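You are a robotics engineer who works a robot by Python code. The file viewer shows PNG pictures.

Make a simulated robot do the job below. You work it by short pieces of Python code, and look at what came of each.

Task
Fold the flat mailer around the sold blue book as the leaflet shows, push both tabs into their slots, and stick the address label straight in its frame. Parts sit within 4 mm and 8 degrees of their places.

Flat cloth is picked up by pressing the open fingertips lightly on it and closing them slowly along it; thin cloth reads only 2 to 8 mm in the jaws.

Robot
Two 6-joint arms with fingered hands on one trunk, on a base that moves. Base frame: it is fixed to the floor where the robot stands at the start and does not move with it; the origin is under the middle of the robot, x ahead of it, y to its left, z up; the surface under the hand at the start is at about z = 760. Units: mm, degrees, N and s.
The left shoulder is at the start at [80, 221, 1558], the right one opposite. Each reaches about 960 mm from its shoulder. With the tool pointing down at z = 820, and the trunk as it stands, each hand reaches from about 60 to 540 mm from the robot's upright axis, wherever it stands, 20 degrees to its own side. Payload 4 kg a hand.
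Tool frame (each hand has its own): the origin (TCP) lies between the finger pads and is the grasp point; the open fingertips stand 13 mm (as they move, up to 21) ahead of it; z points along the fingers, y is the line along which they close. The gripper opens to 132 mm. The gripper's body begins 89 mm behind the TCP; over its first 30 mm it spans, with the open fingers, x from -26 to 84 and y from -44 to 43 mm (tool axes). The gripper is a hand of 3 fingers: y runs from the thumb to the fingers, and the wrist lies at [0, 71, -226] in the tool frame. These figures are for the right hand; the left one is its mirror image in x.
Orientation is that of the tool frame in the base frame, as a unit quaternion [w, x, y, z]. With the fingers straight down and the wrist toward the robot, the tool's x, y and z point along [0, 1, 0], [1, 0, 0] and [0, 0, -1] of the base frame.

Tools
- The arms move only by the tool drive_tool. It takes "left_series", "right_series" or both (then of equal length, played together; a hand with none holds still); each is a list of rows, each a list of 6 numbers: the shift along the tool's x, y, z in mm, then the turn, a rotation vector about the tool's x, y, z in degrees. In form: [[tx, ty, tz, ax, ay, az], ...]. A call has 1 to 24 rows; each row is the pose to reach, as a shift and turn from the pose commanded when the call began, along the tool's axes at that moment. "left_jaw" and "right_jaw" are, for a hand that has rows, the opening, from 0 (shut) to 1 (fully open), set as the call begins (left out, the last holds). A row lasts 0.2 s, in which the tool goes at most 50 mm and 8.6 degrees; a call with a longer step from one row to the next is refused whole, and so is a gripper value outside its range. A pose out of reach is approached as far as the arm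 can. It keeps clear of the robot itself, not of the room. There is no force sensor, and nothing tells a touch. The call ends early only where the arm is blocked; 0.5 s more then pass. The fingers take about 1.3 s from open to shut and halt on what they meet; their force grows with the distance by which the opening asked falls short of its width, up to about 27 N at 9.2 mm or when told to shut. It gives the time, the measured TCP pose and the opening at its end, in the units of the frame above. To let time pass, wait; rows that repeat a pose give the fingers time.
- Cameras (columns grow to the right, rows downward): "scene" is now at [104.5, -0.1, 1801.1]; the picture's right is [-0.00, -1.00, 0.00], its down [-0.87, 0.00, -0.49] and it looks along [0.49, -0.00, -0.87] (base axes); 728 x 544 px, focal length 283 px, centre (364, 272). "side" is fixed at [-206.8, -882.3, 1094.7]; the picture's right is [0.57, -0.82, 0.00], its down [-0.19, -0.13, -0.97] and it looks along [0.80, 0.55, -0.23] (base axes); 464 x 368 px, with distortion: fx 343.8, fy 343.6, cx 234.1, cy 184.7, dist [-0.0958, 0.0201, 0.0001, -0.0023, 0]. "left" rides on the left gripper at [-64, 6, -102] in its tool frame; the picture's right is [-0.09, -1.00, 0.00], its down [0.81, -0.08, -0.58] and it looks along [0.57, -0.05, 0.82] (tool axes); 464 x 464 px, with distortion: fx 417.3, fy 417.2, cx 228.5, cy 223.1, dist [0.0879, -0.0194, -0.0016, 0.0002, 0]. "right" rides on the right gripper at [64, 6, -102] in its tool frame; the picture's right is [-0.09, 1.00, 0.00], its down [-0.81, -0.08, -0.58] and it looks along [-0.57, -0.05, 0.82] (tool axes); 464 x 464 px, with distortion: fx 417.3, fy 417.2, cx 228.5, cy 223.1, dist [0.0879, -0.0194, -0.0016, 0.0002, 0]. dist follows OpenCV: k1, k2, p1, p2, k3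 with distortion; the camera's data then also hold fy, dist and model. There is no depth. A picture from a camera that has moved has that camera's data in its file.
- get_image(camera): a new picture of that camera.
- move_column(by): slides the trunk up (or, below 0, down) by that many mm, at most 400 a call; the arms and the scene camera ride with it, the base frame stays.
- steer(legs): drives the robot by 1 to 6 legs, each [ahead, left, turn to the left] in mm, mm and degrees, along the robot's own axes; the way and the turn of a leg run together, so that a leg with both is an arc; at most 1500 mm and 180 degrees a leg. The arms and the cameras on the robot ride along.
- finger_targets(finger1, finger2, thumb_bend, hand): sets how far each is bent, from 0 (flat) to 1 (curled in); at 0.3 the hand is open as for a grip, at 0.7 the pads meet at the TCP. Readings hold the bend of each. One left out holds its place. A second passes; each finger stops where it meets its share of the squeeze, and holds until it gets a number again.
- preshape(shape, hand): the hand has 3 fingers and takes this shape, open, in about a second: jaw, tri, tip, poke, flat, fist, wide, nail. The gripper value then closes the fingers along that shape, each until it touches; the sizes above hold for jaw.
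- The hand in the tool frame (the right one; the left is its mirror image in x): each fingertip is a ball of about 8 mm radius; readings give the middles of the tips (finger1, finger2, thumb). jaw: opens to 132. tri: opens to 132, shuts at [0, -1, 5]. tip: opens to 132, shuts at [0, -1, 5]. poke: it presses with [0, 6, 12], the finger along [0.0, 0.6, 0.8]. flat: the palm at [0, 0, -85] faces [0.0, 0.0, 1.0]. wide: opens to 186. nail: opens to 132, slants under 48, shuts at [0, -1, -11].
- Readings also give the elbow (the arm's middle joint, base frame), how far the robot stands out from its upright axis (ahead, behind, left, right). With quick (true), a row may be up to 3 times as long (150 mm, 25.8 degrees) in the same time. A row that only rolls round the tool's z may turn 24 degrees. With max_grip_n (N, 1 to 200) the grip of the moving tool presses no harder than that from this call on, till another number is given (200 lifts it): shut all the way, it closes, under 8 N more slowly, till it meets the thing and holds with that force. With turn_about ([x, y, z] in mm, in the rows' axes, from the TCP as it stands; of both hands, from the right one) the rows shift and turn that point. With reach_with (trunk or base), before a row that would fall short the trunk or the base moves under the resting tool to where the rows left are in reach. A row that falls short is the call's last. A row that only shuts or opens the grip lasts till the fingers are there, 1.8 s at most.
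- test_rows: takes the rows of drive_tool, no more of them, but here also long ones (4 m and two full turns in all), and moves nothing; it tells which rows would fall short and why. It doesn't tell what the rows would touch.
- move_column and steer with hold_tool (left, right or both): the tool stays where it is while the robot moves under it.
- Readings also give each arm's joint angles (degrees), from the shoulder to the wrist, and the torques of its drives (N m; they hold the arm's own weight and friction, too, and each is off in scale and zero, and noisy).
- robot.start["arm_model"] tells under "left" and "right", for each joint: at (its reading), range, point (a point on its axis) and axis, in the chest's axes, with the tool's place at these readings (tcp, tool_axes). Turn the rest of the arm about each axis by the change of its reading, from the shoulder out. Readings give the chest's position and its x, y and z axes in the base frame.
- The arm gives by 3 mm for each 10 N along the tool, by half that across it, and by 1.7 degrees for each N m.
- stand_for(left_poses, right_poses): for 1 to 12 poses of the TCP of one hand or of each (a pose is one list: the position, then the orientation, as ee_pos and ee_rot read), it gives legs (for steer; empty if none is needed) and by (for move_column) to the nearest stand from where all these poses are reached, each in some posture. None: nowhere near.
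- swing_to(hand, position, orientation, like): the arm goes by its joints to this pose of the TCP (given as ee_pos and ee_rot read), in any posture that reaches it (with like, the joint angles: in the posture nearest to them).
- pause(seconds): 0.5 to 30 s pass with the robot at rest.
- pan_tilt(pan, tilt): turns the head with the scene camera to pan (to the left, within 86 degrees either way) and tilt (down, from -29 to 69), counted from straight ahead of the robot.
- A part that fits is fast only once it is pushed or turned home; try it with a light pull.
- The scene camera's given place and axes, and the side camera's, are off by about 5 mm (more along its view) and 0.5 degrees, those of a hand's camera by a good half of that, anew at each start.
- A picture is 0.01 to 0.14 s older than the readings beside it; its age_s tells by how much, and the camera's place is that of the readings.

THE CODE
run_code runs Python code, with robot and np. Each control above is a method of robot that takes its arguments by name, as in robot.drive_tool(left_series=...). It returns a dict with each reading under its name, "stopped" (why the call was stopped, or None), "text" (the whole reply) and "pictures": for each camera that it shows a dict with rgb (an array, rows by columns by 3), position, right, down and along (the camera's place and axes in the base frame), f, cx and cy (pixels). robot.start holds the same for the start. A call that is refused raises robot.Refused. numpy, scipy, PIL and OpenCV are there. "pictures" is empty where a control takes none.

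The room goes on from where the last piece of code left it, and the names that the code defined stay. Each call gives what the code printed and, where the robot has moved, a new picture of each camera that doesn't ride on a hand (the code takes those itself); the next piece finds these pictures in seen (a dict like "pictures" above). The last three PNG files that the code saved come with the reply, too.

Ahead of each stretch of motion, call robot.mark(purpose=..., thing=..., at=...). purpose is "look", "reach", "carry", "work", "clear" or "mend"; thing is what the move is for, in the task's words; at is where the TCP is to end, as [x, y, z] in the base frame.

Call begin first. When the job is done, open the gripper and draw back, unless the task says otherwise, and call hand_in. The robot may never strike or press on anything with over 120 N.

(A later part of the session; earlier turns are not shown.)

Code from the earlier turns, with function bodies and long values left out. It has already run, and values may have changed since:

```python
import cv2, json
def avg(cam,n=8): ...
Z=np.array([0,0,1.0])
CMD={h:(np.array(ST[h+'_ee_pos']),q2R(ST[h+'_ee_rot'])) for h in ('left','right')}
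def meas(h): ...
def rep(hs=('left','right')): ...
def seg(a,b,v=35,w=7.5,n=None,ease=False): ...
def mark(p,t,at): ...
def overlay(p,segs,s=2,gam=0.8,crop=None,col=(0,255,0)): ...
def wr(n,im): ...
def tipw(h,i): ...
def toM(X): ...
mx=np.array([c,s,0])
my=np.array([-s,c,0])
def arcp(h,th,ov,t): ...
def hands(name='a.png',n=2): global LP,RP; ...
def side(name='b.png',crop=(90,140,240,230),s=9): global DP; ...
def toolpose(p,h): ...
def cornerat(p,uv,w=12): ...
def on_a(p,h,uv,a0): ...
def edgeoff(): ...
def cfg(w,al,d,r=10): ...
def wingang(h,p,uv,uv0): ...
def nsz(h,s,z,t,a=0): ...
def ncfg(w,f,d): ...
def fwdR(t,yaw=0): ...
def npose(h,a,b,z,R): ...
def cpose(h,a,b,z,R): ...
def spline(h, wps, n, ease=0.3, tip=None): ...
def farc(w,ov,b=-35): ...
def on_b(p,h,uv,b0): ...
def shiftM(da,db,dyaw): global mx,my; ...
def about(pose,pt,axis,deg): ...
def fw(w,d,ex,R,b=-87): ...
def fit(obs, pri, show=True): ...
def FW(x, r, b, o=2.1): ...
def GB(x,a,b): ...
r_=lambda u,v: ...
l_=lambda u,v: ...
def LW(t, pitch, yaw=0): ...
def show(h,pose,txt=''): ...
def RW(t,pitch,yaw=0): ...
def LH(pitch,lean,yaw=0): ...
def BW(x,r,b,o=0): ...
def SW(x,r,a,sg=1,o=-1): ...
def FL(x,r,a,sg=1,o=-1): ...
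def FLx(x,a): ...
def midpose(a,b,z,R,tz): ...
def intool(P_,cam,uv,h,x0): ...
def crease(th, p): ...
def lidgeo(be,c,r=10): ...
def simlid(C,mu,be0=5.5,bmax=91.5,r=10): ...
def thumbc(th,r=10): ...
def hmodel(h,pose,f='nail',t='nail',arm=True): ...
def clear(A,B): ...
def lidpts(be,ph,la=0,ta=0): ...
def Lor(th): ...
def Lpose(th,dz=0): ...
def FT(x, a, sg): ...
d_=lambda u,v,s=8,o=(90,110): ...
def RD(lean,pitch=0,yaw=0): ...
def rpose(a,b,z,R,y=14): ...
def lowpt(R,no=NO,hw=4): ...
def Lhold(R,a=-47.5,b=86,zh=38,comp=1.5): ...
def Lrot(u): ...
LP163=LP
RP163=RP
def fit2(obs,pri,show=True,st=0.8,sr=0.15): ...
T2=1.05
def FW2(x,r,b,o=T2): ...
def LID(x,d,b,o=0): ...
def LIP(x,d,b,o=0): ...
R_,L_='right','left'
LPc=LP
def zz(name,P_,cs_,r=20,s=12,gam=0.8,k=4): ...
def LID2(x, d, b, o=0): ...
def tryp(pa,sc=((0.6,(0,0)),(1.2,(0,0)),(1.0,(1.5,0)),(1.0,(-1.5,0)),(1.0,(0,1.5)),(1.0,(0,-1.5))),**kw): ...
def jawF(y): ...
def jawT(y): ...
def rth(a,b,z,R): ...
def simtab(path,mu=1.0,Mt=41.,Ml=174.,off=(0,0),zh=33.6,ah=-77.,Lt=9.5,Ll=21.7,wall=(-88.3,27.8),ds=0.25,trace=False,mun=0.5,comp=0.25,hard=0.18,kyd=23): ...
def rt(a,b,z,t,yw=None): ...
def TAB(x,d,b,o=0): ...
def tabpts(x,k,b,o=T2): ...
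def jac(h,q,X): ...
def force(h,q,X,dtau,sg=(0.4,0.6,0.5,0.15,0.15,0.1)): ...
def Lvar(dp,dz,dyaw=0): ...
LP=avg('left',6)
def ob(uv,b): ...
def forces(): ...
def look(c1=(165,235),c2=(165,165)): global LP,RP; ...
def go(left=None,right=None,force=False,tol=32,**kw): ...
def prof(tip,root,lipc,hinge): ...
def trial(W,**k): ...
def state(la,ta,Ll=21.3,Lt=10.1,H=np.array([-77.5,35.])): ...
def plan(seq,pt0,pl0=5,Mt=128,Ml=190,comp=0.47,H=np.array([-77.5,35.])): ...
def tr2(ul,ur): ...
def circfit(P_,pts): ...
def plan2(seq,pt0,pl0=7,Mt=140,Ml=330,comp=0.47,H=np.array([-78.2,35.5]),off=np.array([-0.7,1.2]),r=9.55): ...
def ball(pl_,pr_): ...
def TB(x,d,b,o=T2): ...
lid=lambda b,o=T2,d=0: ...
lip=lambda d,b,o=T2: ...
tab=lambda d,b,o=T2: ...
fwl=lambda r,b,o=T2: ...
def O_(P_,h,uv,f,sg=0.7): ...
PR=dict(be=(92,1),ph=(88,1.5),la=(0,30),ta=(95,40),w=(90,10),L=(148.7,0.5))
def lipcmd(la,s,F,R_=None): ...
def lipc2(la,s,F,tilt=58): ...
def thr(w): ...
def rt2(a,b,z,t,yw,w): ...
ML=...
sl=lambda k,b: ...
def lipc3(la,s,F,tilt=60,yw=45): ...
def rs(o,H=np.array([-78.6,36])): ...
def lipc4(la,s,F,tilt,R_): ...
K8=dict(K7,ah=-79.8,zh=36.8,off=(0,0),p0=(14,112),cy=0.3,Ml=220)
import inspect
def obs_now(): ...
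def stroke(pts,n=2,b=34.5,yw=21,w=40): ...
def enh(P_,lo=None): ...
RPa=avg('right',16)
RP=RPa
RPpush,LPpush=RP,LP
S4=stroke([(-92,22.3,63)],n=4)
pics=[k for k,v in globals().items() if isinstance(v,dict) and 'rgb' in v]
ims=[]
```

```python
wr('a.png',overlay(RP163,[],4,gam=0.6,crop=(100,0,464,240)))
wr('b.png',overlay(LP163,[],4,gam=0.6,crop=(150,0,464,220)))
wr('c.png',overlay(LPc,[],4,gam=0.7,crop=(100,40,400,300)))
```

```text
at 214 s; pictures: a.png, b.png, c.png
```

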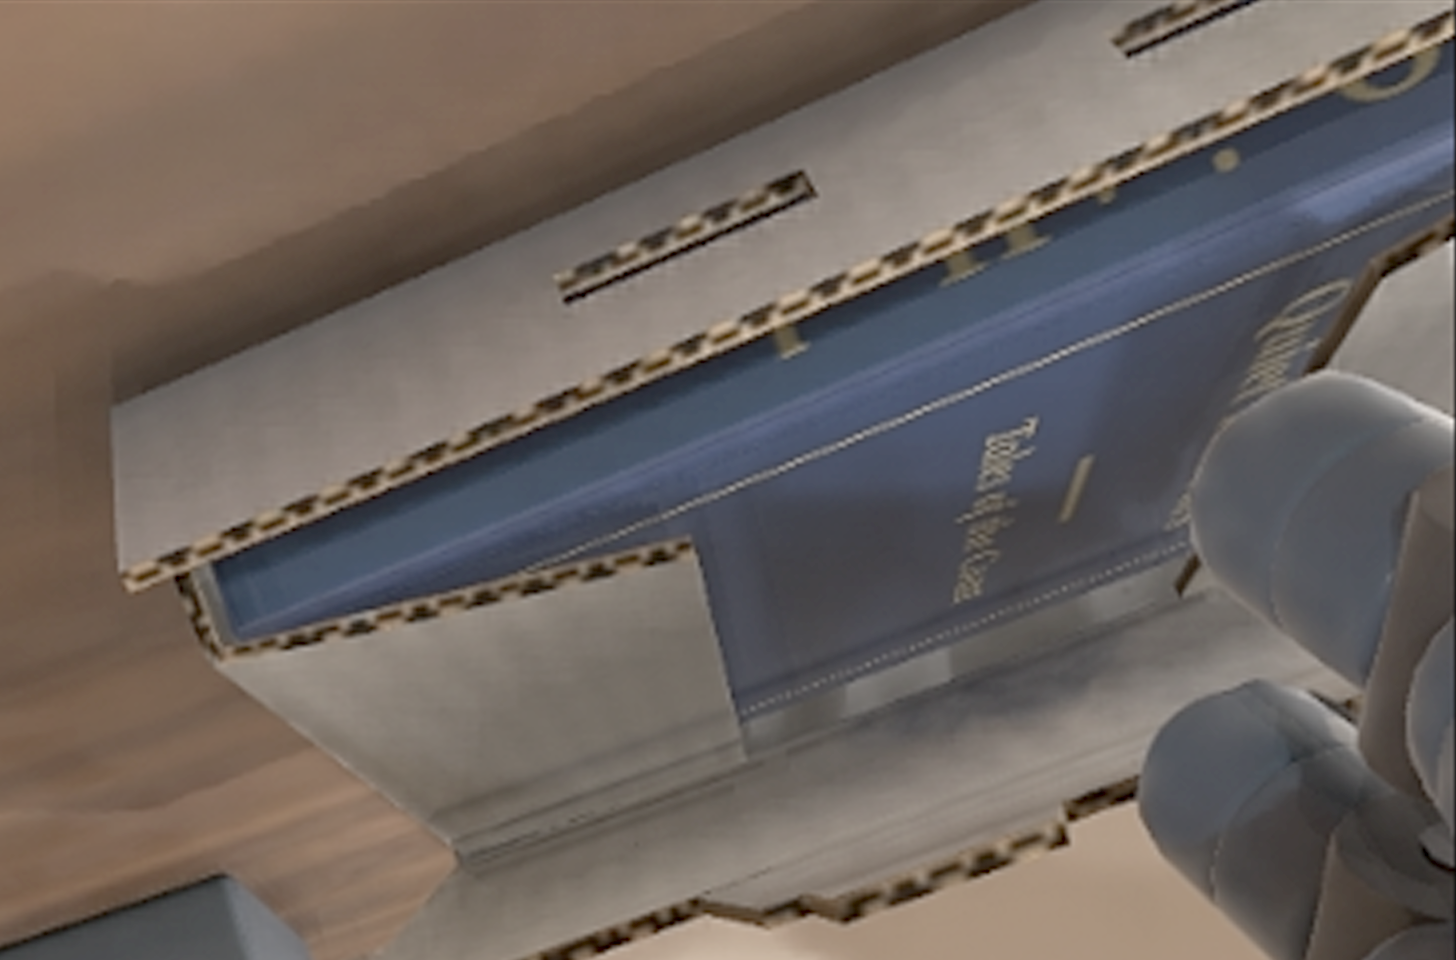

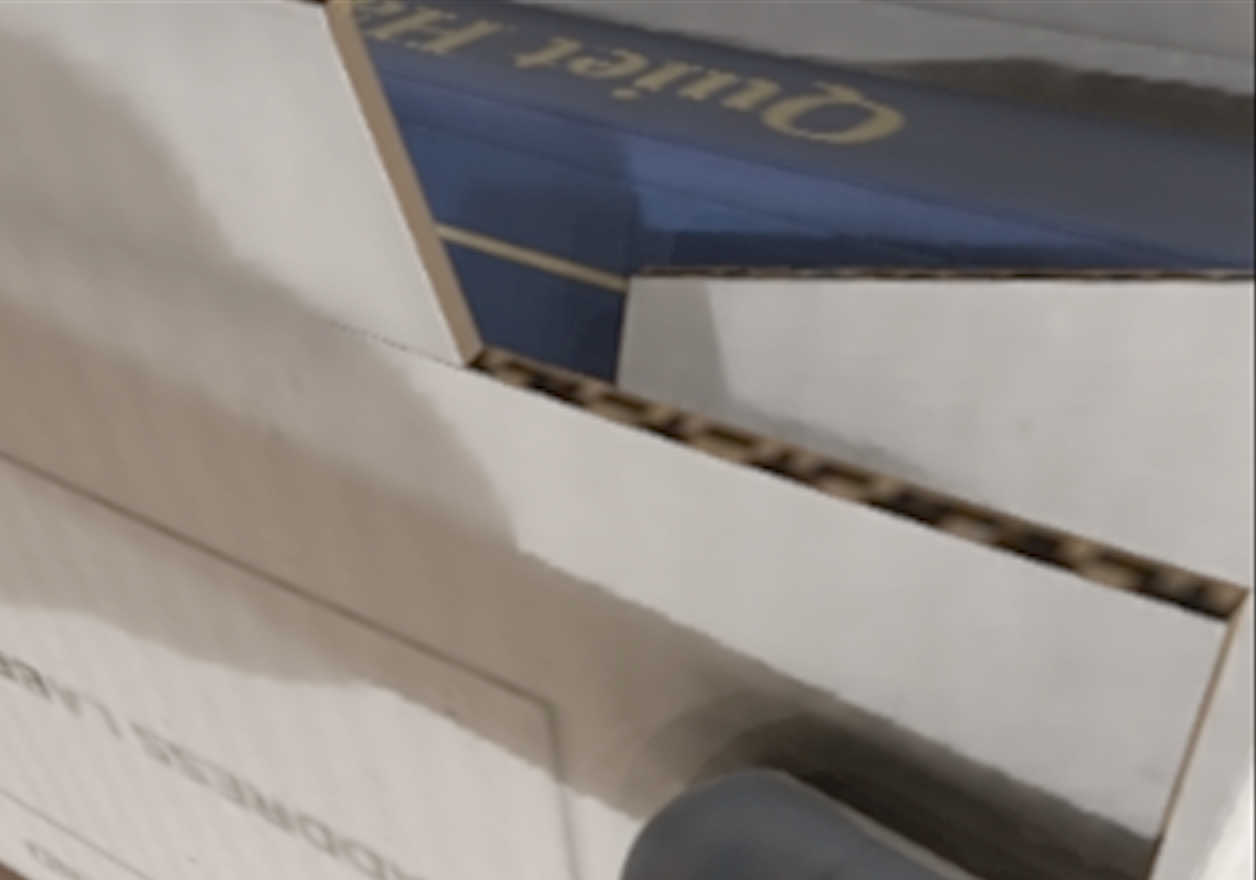

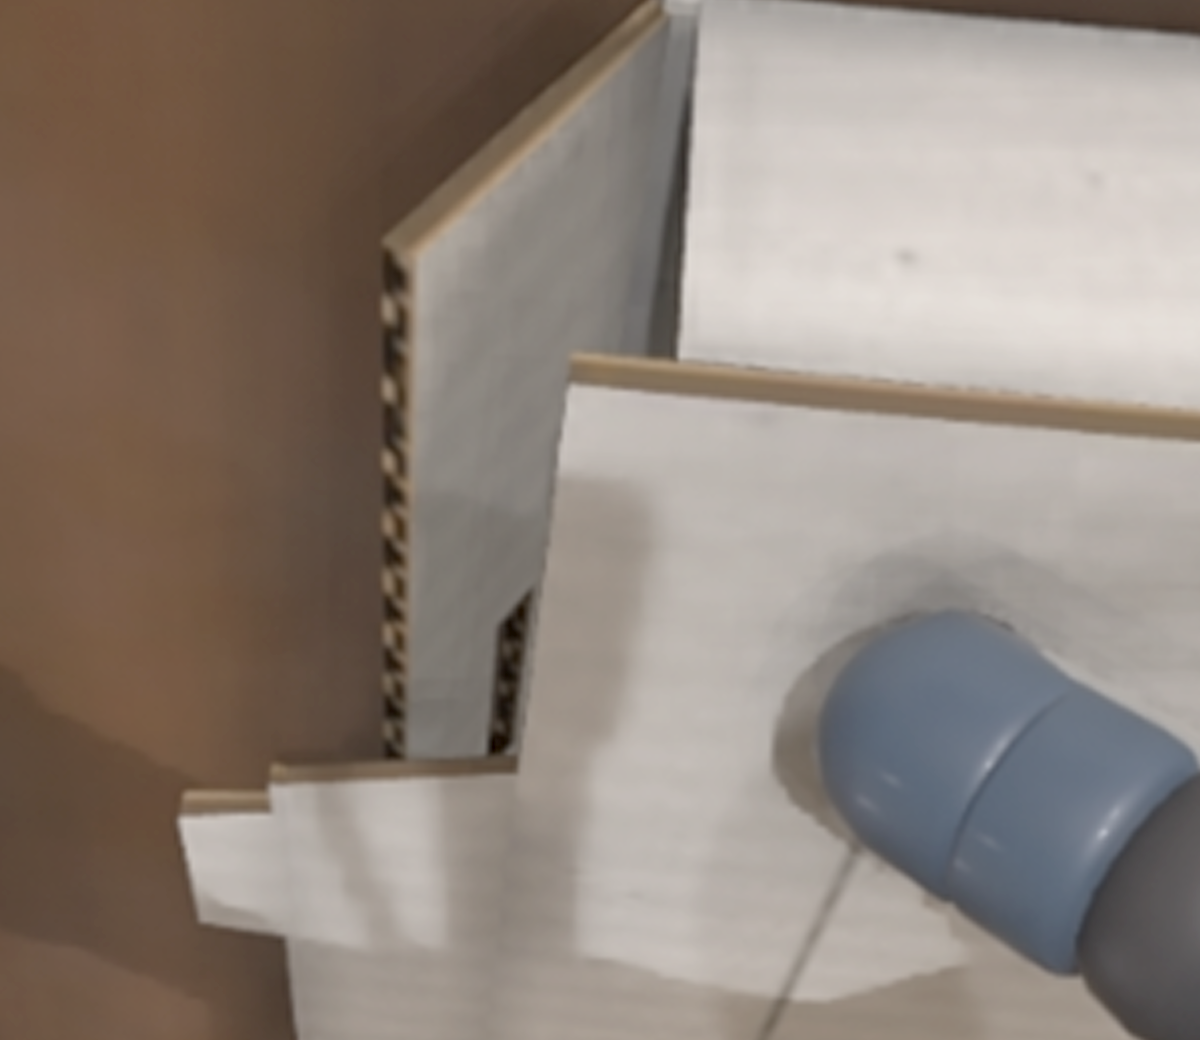

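```python
zz('a.png',RP163,[(406,40),(128,101),(131,146),(242,72),(303,46),(380,11),(215,215),(160,160)],r=14,s=16,gam=0.6)
zz('b.png',LP163,[(306,24),(267,91),(456,155),(288,177),(307,69),(375,31),(340,14),(232,5)],r=14,s=16,gam=0.6)
```

```text
at 214 s; pictures: a.png, b.png
```

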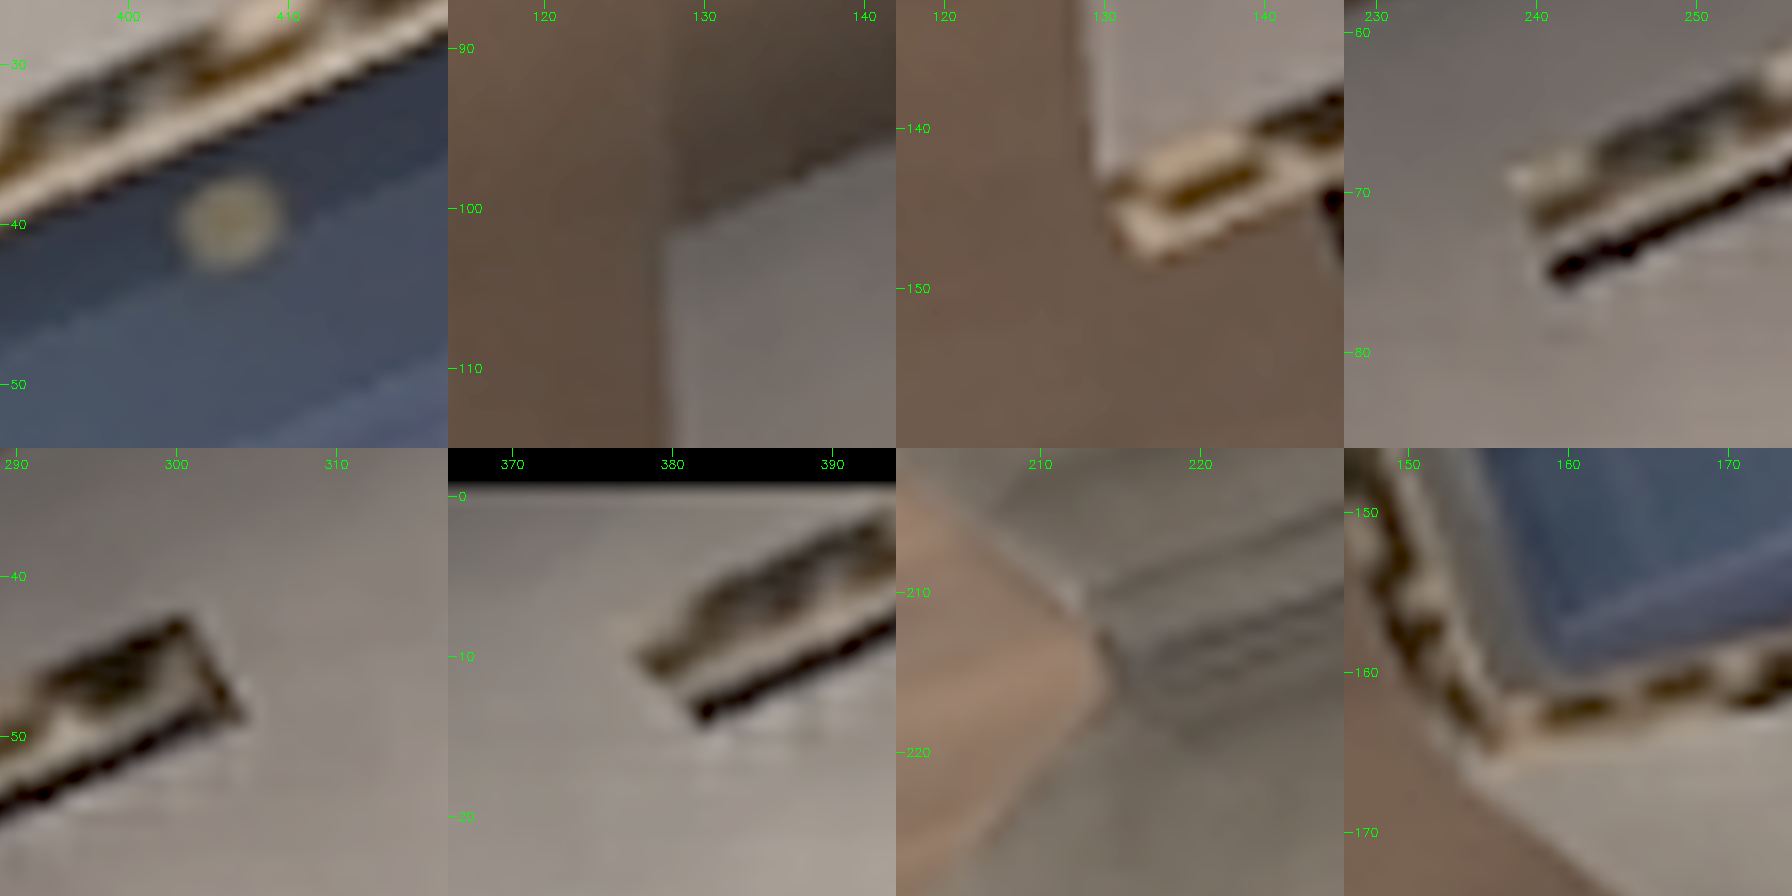

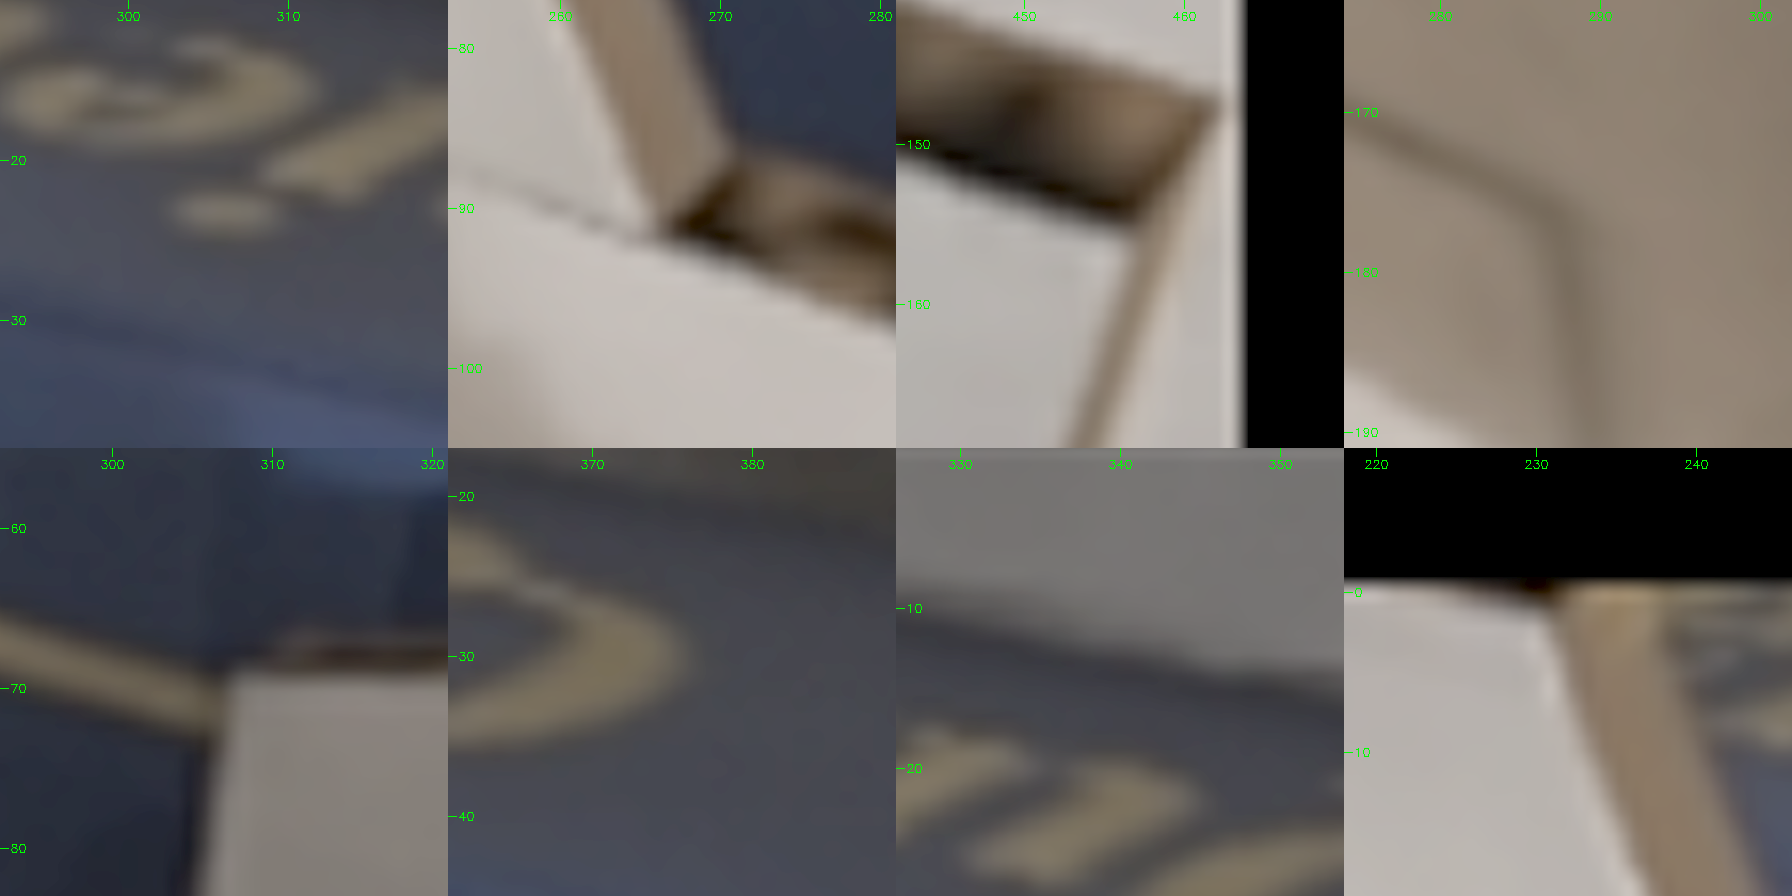

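```python
dot=lambda x:(x['qa'],x['qb'],x['qz'])
obs=[O_(RP163,R_,(406.3,39.8),dot,0.3),O_(LP163,L_,(306.2,23.2),dot,0.3),
 O_(RP163,R_,(127.6,102),fwl(0,-105.5),1.5),O_(RP163,R_,(129.6,143),fwl(34.3,-105.5)),O_(RP163,R_,(132.7,148.6),fwl(34.3,-105.5,-T2)),
 O_(RP163,R_,(238,68.7),fwl(12.5,-47)),O_(RP163,R_,(241.3,76.2),fwl(19.2,-47)),O_(RP163,R_,(300.6,42.2),fwl(12.5,-17.1)),O_(RP163,R_,(304.5,49),fwl(19.2,-17.1)),O_(RP163,R_,(376.6,8),fwl(12.5,17.1)),O_(RP163,R_,(381.7,14.8),fwl(19.2,17.1)),
 O_(LP163,L_,(266.3,91.7),lid(56.2)),O_(LP163,L_,(456.6,155.7),lid(105.5)),O_(LP163,L_,(462.7,147.3),lid(105.5,-T2)),
 O_(RP163,R_,(213.5,213.5),lambda x:LID(x,0,-105.5,0),2)]
x=fit2(obs,dict(da=(-15,30),db=(-5,30),dy=(-5,10),be=(92,10),ph=(50,30),w=(60,20),L=(148.7,0.5),qa=(-65,20),qb=(20,30),qz=(20,20)))
# right end of the book's spine, top edge
```

```text
da=-6.2(1.0) db=-6.7(0.7) dy=-4.8(0.3) dz=-0.3(0.3) be=89.5(2.4) ph=72.1(2.7) w=61.5(1.1) L=148.6(0.5) qa=-65.8(1.0) qb=28.4(0.4) qz=22.2(0.5) 
 res [0.3, 0.3, 0.5, 1.9, 1.8, 1.7, 1.0, 0.5, 0.4, 1.1, 0.4, 0.4, 1.2, 1.0, 1.2] 
 cam [-0.8, -0.2, 1.2, 0.1, -0.0, -0.0, 0.8, 0.2, 1.5, 0.2, 0.1, 0.1]
at 214 s; pictures: none, as the robot has not moved
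```

```python
for a,b,z,t in [(-93,41,22.3,63),(-86,41,22.3,65),(-80,43,20,66),(-76,46,20,66)]:
    p=rt2(a,b,z,t,21,40);print(clear(hmodel('right',p,jawF(28),jawT(28)),ML))
print(toM(CMD['left'][0]),toM(meas('left')[0]),[toM(tipw('left',i)) for i in range(3)])
R=meas('left')[1];print(np.array([mx,my,Z])@R)
```

```text
(23, 'cam', 'f+12.2')
(19, 'cam', 'f+12.2')
(12, 'cam', 'f+12.2')
(10, 'cam', 'f+12.2')
[-79.3  82.4  15. ] [-72.6  80.9  33.1] [array([-77.3,  91.2,  26.7]), array([-168.1,   83.2,   64. ]), array([-46. ,  85.6,  47.1])]
[[-0.  -1.  -0.2]
 [-0.9  0.1 -0.4]
 [ 0.4  0.2 -0.9]]
at 214 s; pictures: none, as the robot has not moved
```

```python
Lh0=CMD['left']
def Lsh(da,db,dz): return (Lh0[0]+mx*da+my*db+Z*dz,Lh0[1])
r1=rt2(-93.5,41,22.3,63,24,40);r2=rt2(-82,41,22.3,65,25,40);r3=rt2(-72.5,45,21.5,66,25,40)
PRt=seg(CMD['right'],r1,n=2)+seg(r1,r2,n=3)+seg(r2,r3,n=3)
l1=Lsh(0,0,-5);l2=Lsh(-2.5,-1,-6)
PL=seg(Lh0,l1,n=5)+seg(l1,l2,n=3)
print([clear(hmodel('right',p,jawF(28),jawT(28)),ML)[0] for p in PRt])
mark('work','tabs into their slots',r3[0])
go(left=PL,right=PRt,tol=40)
look((195,205),(165,165));rep();forces();print(toM(tipw('right',2)),[toM(tipw('left',i)) for i in (0,2)])
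```

```text
[25, 26, 24, 22, 20, 17, 15, 13]
left t 216.2 p [499.9  55.1 793.3] err [ 9.   1.4 21.3] ang 3.4 w 23.6 q [ -15.8  -12.1  111.2    5.   -63.2 -148.8] 
   tau [ -2.5 -14.5 -11.7   0.5  -4.4  -0.3] bend [0.72, 0.05, 0.48] tips [[-11.7, 3.6, 3.0], [12.9, 99.1, -9.4], [-0.1, -24.0, -21.5]]
right t 216.2 p [503.5  16.8 810.7] err [-10.6  -8.   -1.4] ang 1.9 w 41.1 q [-33.7 -21.  111.8   1.7 -66.9  -4.2] 
   tau [ 0.3 16.4 11.5  0.2  4.6  0.1] bend [0.58, 0.58, 0.57] tips [[12.2, 27.9, 5.4], [-11.4, 28.1, 5.5], [-0.7, -29.1, 4.1]]
force on the hand (a,b,z) [-20.5  -9.4   0.9] resid [ 0.3 -2.1 -0.5  0.1  0.5 -0. ]
force on the hand (a,b,z) [10.5  6.7 42.5] resid [-0.2  0.7 -0.1 -0.1 -0.1  0.1]
[-85.4  38.2  19.7] [array([-76.4,  90.9,  23.7]), array([-45. ,  86.2,  45.9])]
at 216 s; pictures: scene, side, a.png, b.png
```

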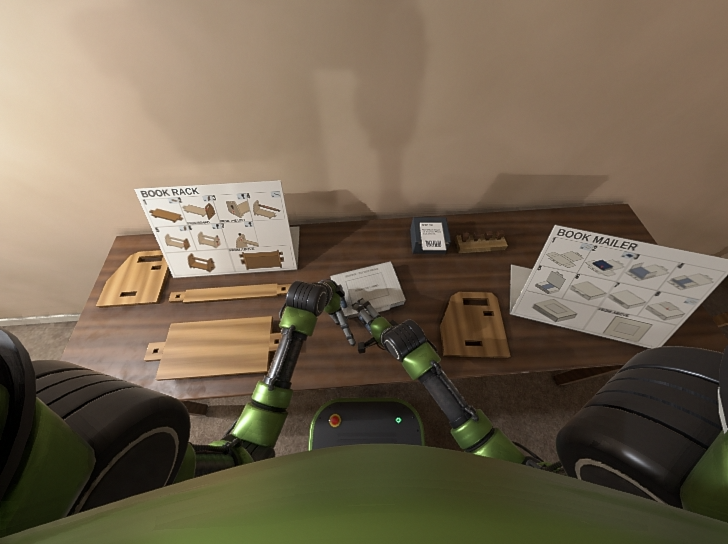

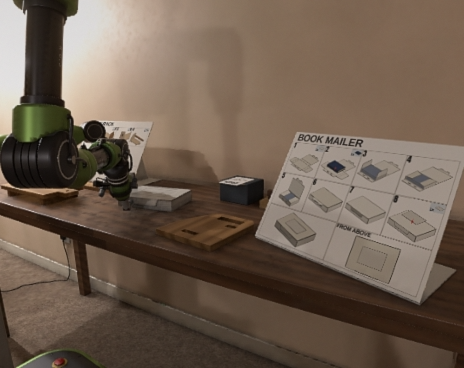

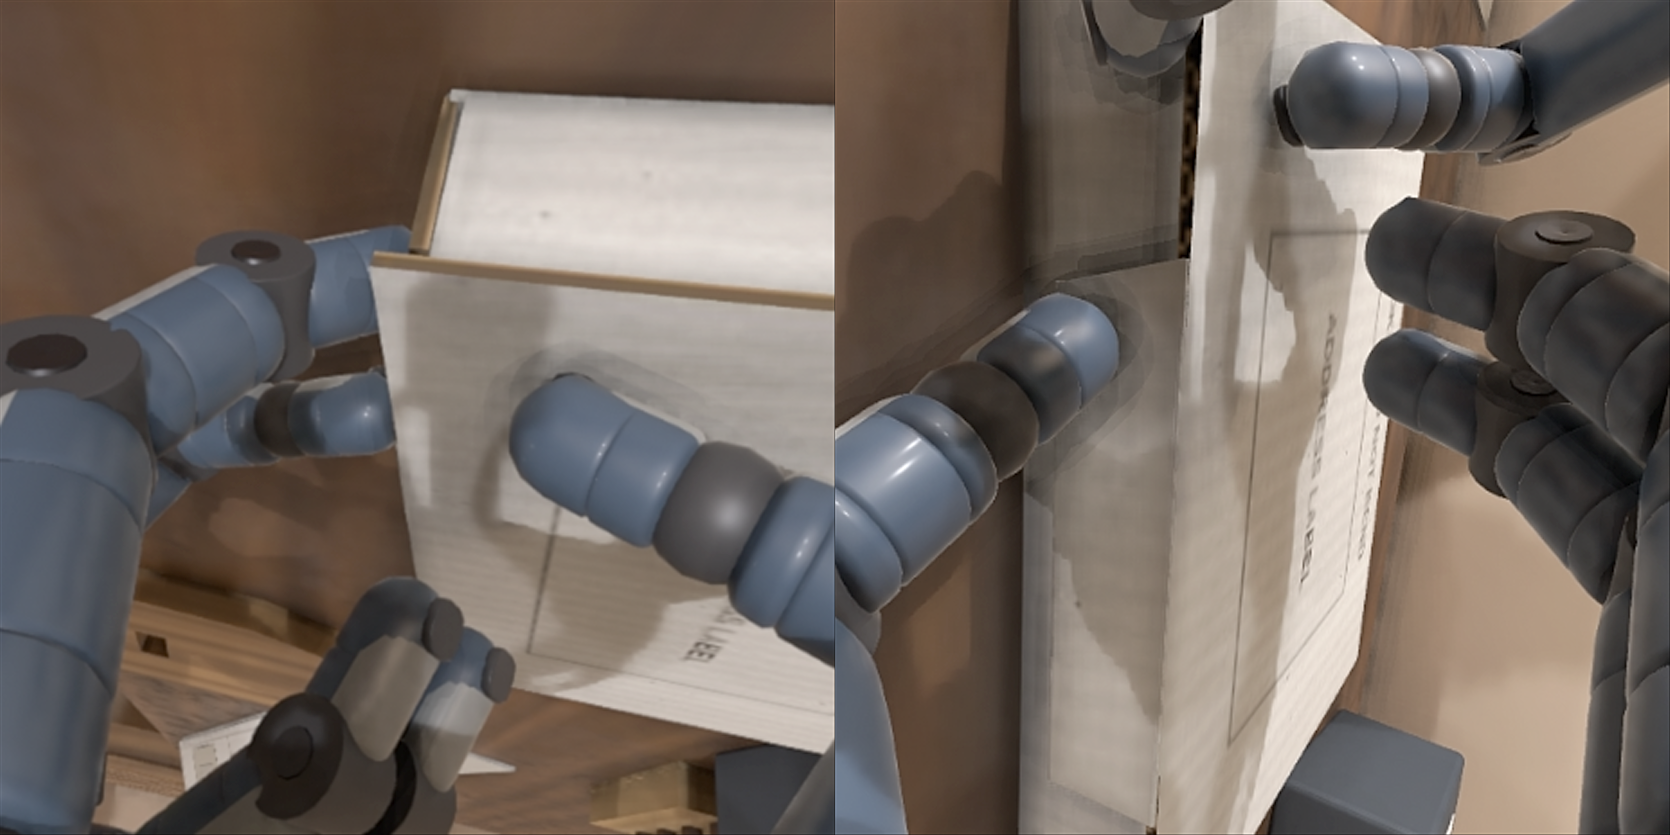

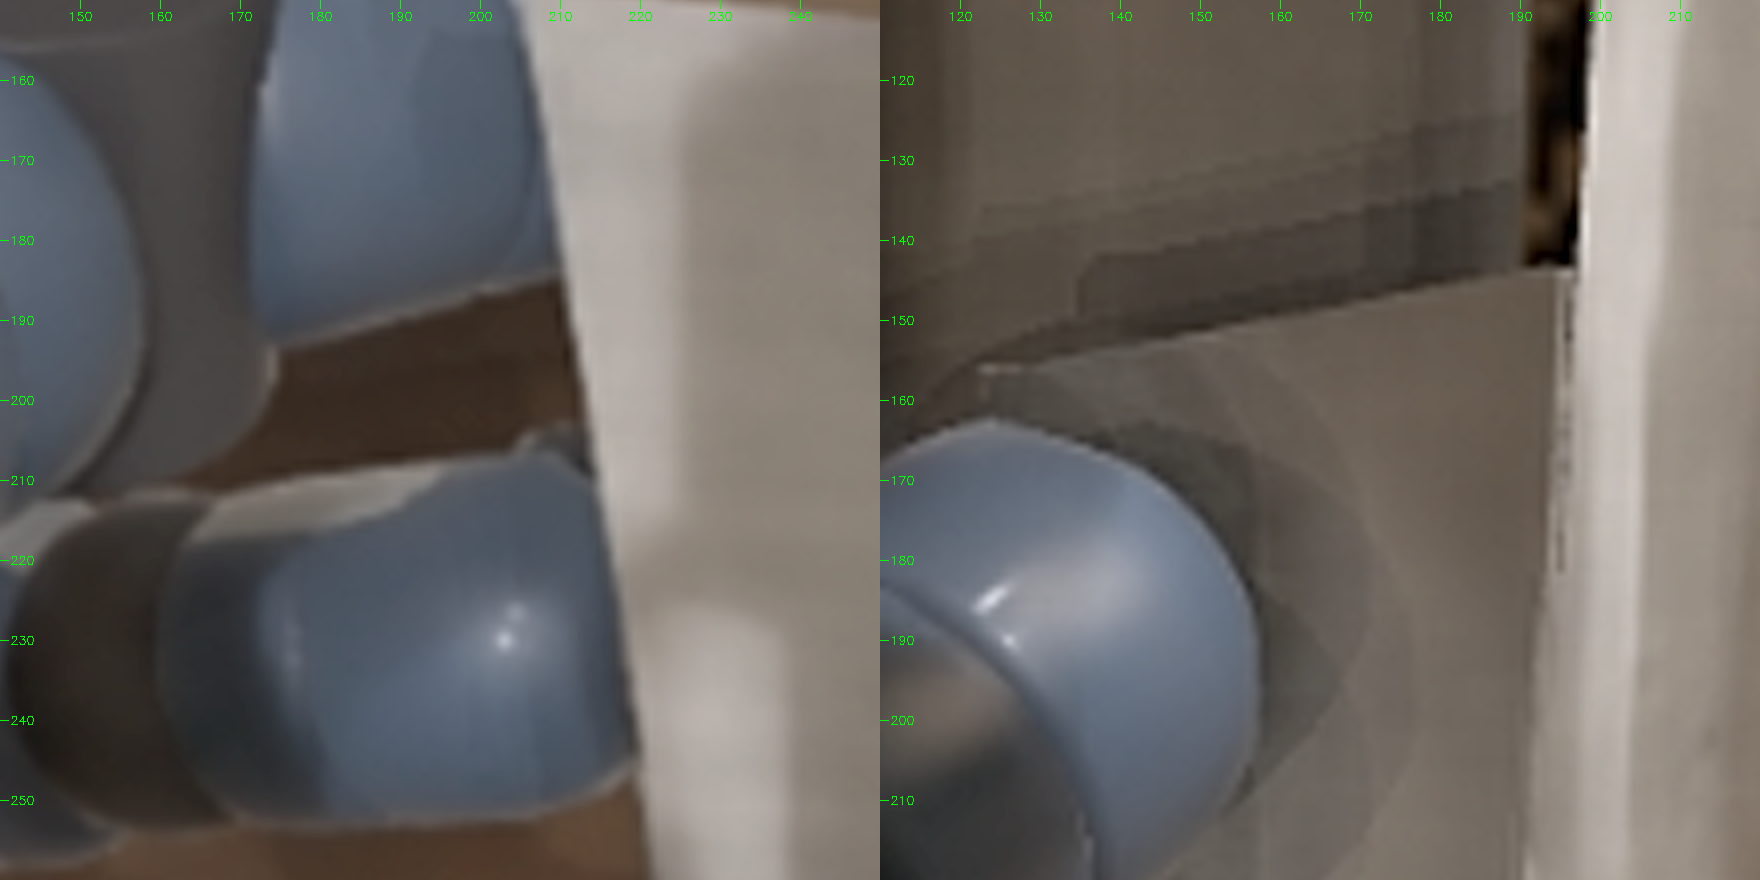

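```python
RP=avg('right',16)
zz('b.png',enh(RP),[(125,156),(194,143),(122,434),(176,452),(290,366),(102,400),(140,445),(102,130)],r=14,s=16)
zz('c.png',RP,[(125,156),(194,143),(122,434),(176,452),(290,366),(219,412),(242,130),(102,130)],r=14,s=16)
zz('a.png',LP,[(220,245),(206,144),(251,52),(232,138)],r=14,s=16)
```

```text
at 216 s; pictures: b.png, c.png, a.png
```

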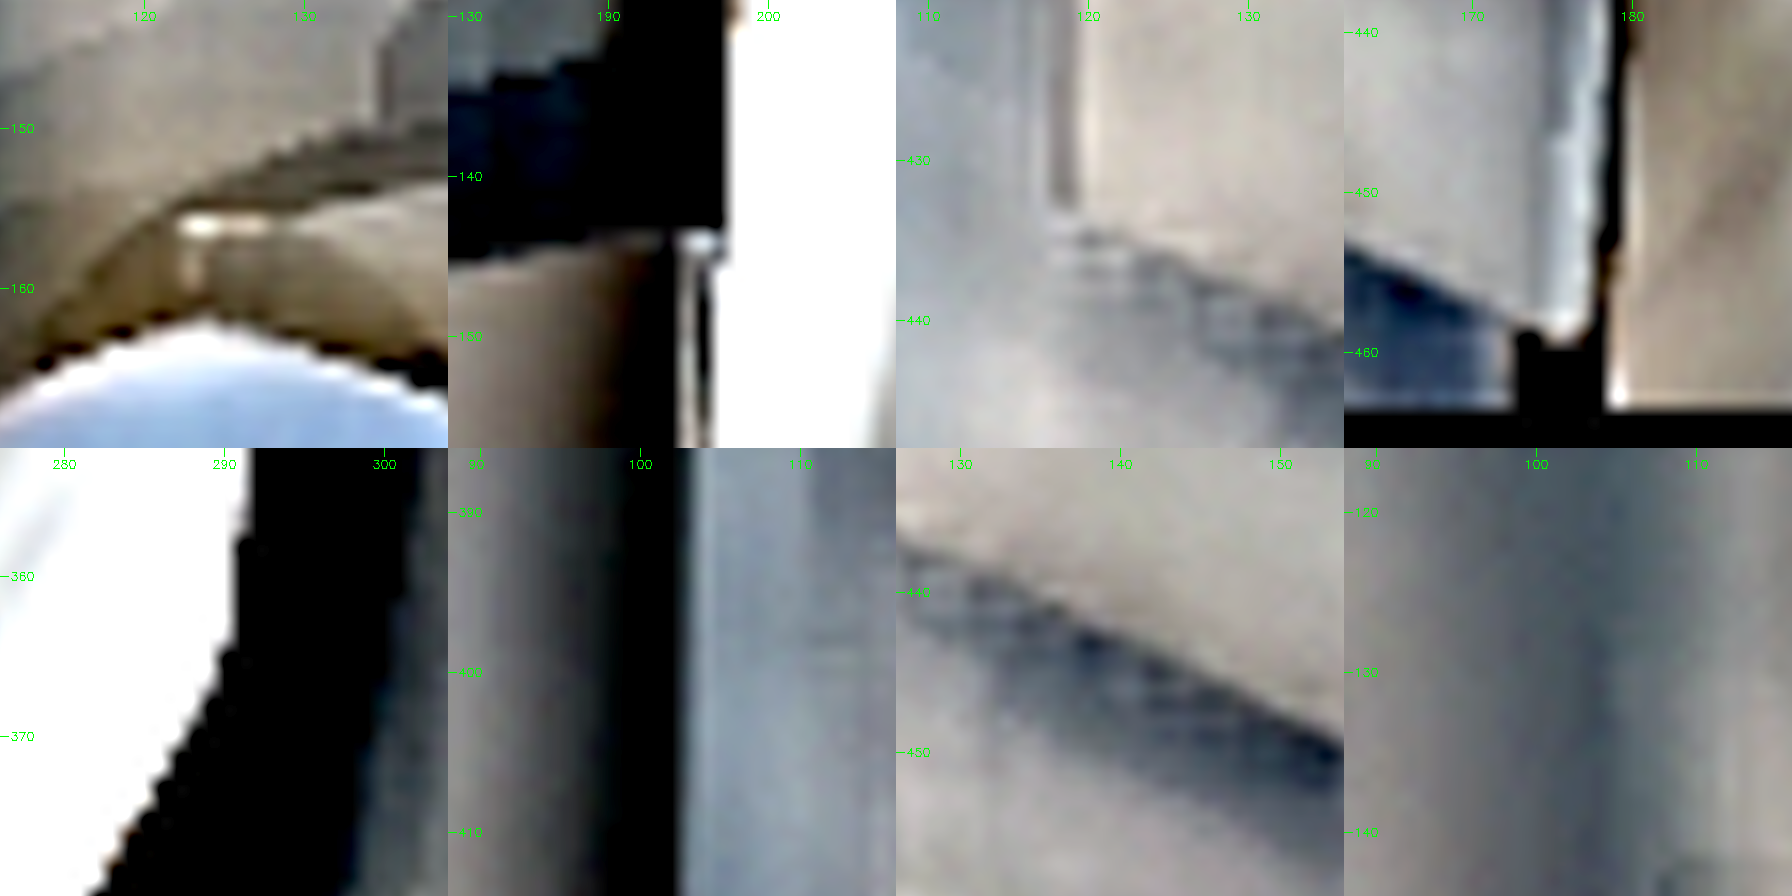

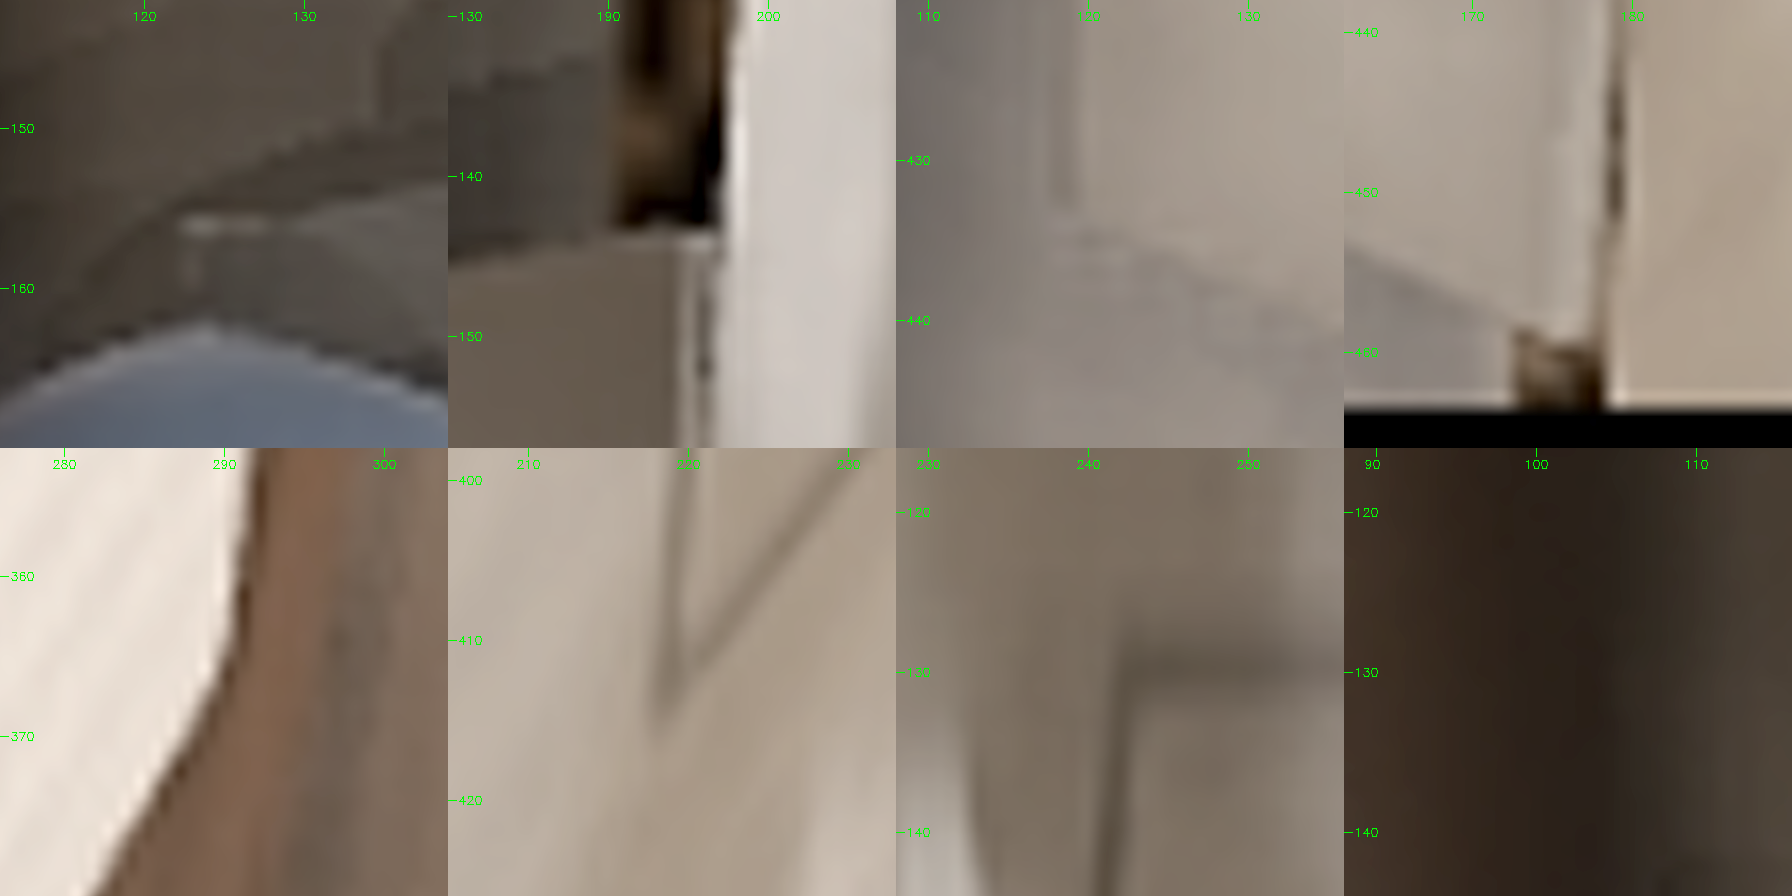

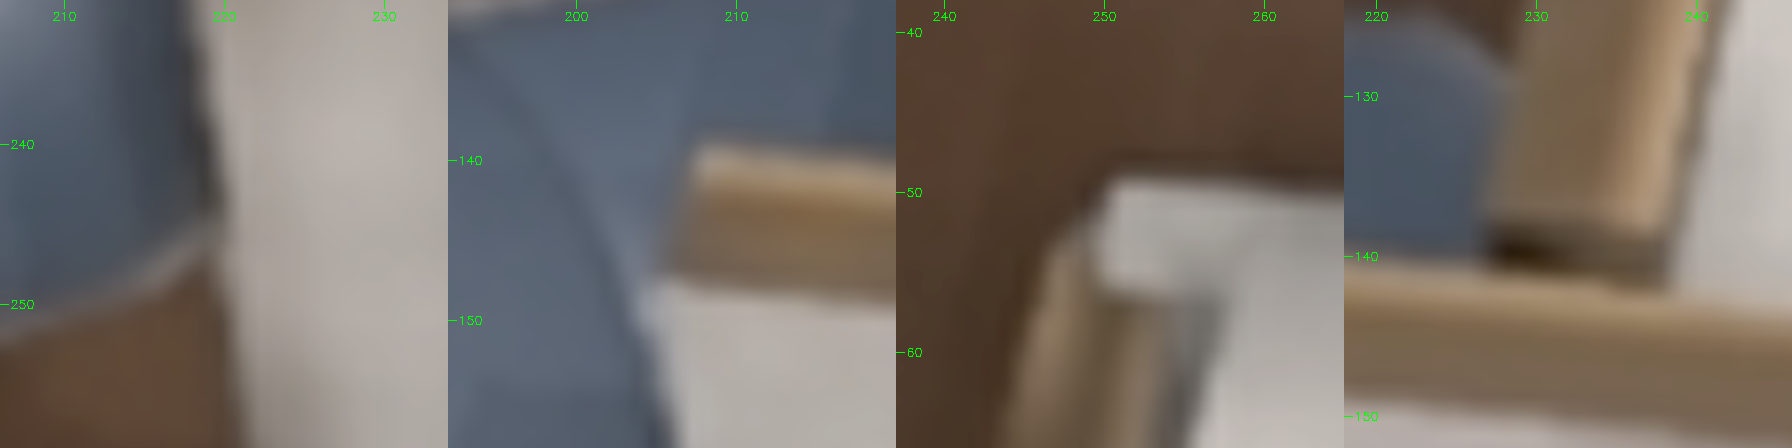

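```python
RP21,LP21=RP,LP
obs=[O_(LP,L_,(205,147.8),lid(105.5)),O_(LP,L_,[(211.3,190),(220.8,255)],lambda x:(LID(x,x['L'],100,T2),LID(x,x['L'],-100,T2))),
 O_(RP,R_,(197,143.5),lid(56.2)),O_(RP,R_,(178.3,459.6),lid(-56.2)),O_(RP,R_,(290.5,364.5),lambda x:LID(x,0,-105.5,T2),1.5),
 O_(RP,R_,(190.7,143.8),lip(0,56.2),1),O_(RP,R_,(172.8,458.3),lip(0,-56.2),1),
 O_(RP,R_,(126,156),lip(20.8,50.5),1),O_(RP,R_,(120.5,434),lip(20.8,-50.5),1),
 O_(RP,R_,[(104.5,130),(102.7,400)],lambda x:(FW2(x,0,100),FW2(x,0,-100)),2.5)]
x=fit2(obs,dict(PR,la=(88,30),ta=(100,1),w=(91,1)))
print(LID(x,x['L'],0),LIP(x,20.8,0,0));x21=x
obs=[O_(LPpush,L_,(207.3,142.7),lid(105.5)),O_(LPpush,L_,[(211.3,190),(216.3,255)],lambda x:(LID(x,x['L'],100,T2),LID(x,x['L'],-100,T2))),
 O_(RPpush,R_,(191.6,117.4),lid(56.2)),O_(RPpush,R_,(181.3,445.3),lid(-56.2)),O_(RPpush,R_,(290.7,352),lambda x:LID(x,0,-105.5,T2),1.5),
 O_(RPpush,R_,(184.7,117.7),lip(0,56.2),1),O_(RPpush,R_,(175.7,444.3),lip(0,-56.2),1),
 O_(RPpush,R_,(125.7,132),lip(20.8,50.5),1),O_(RPpush,R_,(127,414.7),lip(20.8,-50.5),1),
 O_(RPpush,R_,[(96,130),(102.7,400)],lambda x:(FW2(x,0,100),FW2(x,0,-100)),2.5)]
x=fit2(obs,dict(PR,la=(88,30),ta=(100,1),w=(91,1)))
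print(LID(x,x['L'],0),LIP(x,20.8,0,0))
```

```text
da=4.7(0.9) db=4.2(0.8) dy=3.0(0.2) dz=0.0(0.3) be=91.9(0.8) ph=88.3(0.8) la=76.7(1.3) ta=100.0(1.0) w=91.0(1.0) L=148.8(0.5) 
 res [0.6, 1.1, 0.6, 0.9, 0.9, 1.7, 1.8, 0.4, 0.4, 0.4] 
 cam [0.1, 0.2, -0.3, -0.0, -0.1, 0.0, -0.1, -0.3, 0.2, 0.1, 0.0, -0.1]
(np.float64(-77.4678895469186), 0, np.float64(35.61927967816228)) (np.float64(-82.21012323675353), 0, np.float64(15.36708918846476))
da=0.6(0.9) db=-0.1(0.8) dy=0.1(0.2) dz=-0.0(0.3) be=91.9(0.8) ph=88.4(0.8) la=87.9(1.2) ta=100.0(1.0) w=91.0(1.0) L=148.7(0.5) 
 res [0.5, 1.1, 0.4, 0.7, 1.2, 1.6, 1.7, 1.0, 1.3, 0.4] 
 cam [0.3, -0.1, 0.1, 0.0, -0.1, 0.0, -0.3, 0.1, 0.2, 0.0, 0.0, -0.0]
(np.float64(-77.43351610337459), 0, np.float64(35.36249222067267)) (np.float64(-78.12244669888237), 0, np.float64(14.573904615099913))
at 216 s; pictures: none, as the robot has not moved
```

```python
import types
fs=[k for k,v in globals().items() if isinstance(v,types.FunctionType)]
print(fs)
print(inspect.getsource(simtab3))
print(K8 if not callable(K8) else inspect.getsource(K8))
```

```text
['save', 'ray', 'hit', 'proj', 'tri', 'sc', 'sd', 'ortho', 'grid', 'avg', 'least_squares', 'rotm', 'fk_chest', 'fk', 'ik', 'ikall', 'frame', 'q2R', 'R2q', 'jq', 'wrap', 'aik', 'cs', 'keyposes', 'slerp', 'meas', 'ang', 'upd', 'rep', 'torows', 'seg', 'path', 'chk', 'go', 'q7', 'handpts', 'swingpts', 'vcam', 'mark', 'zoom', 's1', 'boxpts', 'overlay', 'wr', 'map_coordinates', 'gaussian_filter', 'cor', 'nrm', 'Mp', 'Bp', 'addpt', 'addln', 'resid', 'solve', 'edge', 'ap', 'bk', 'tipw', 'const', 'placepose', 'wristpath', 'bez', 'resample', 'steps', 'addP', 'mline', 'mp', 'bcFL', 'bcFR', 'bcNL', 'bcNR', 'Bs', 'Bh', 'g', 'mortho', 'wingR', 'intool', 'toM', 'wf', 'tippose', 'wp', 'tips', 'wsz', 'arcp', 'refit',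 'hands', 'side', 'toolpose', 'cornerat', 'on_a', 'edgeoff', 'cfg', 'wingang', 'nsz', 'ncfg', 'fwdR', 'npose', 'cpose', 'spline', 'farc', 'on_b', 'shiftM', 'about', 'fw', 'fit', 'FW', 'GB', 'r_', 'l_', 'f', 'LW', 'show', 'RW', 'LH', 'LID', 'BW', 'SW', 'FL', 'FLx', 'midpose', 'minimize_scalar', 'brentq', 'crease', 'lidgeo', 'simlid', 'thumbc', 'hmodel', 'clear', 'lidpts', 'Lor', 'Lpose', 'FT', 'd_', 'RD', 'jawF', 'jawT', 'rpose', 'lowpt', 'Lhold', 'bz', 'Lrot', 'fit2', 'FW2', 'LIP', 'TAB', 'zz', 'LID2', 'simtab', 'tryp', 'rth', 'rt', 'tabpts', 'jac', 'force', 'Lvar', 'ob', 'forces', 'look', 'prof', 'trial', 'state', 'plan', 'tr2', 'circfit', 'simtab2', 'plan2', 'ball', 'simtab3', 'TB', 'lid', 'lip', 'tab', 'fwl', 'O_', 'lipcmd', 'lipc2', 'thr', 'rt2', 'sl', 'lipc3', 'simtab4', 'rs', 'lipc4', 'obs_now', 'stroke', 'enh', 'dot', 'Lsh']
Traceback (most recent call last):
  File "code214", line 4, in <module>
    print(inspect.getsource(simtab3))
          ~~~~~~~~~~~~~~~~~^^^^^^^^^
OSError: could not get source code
at 216 s; pictures: none, as the robot has not moved
```

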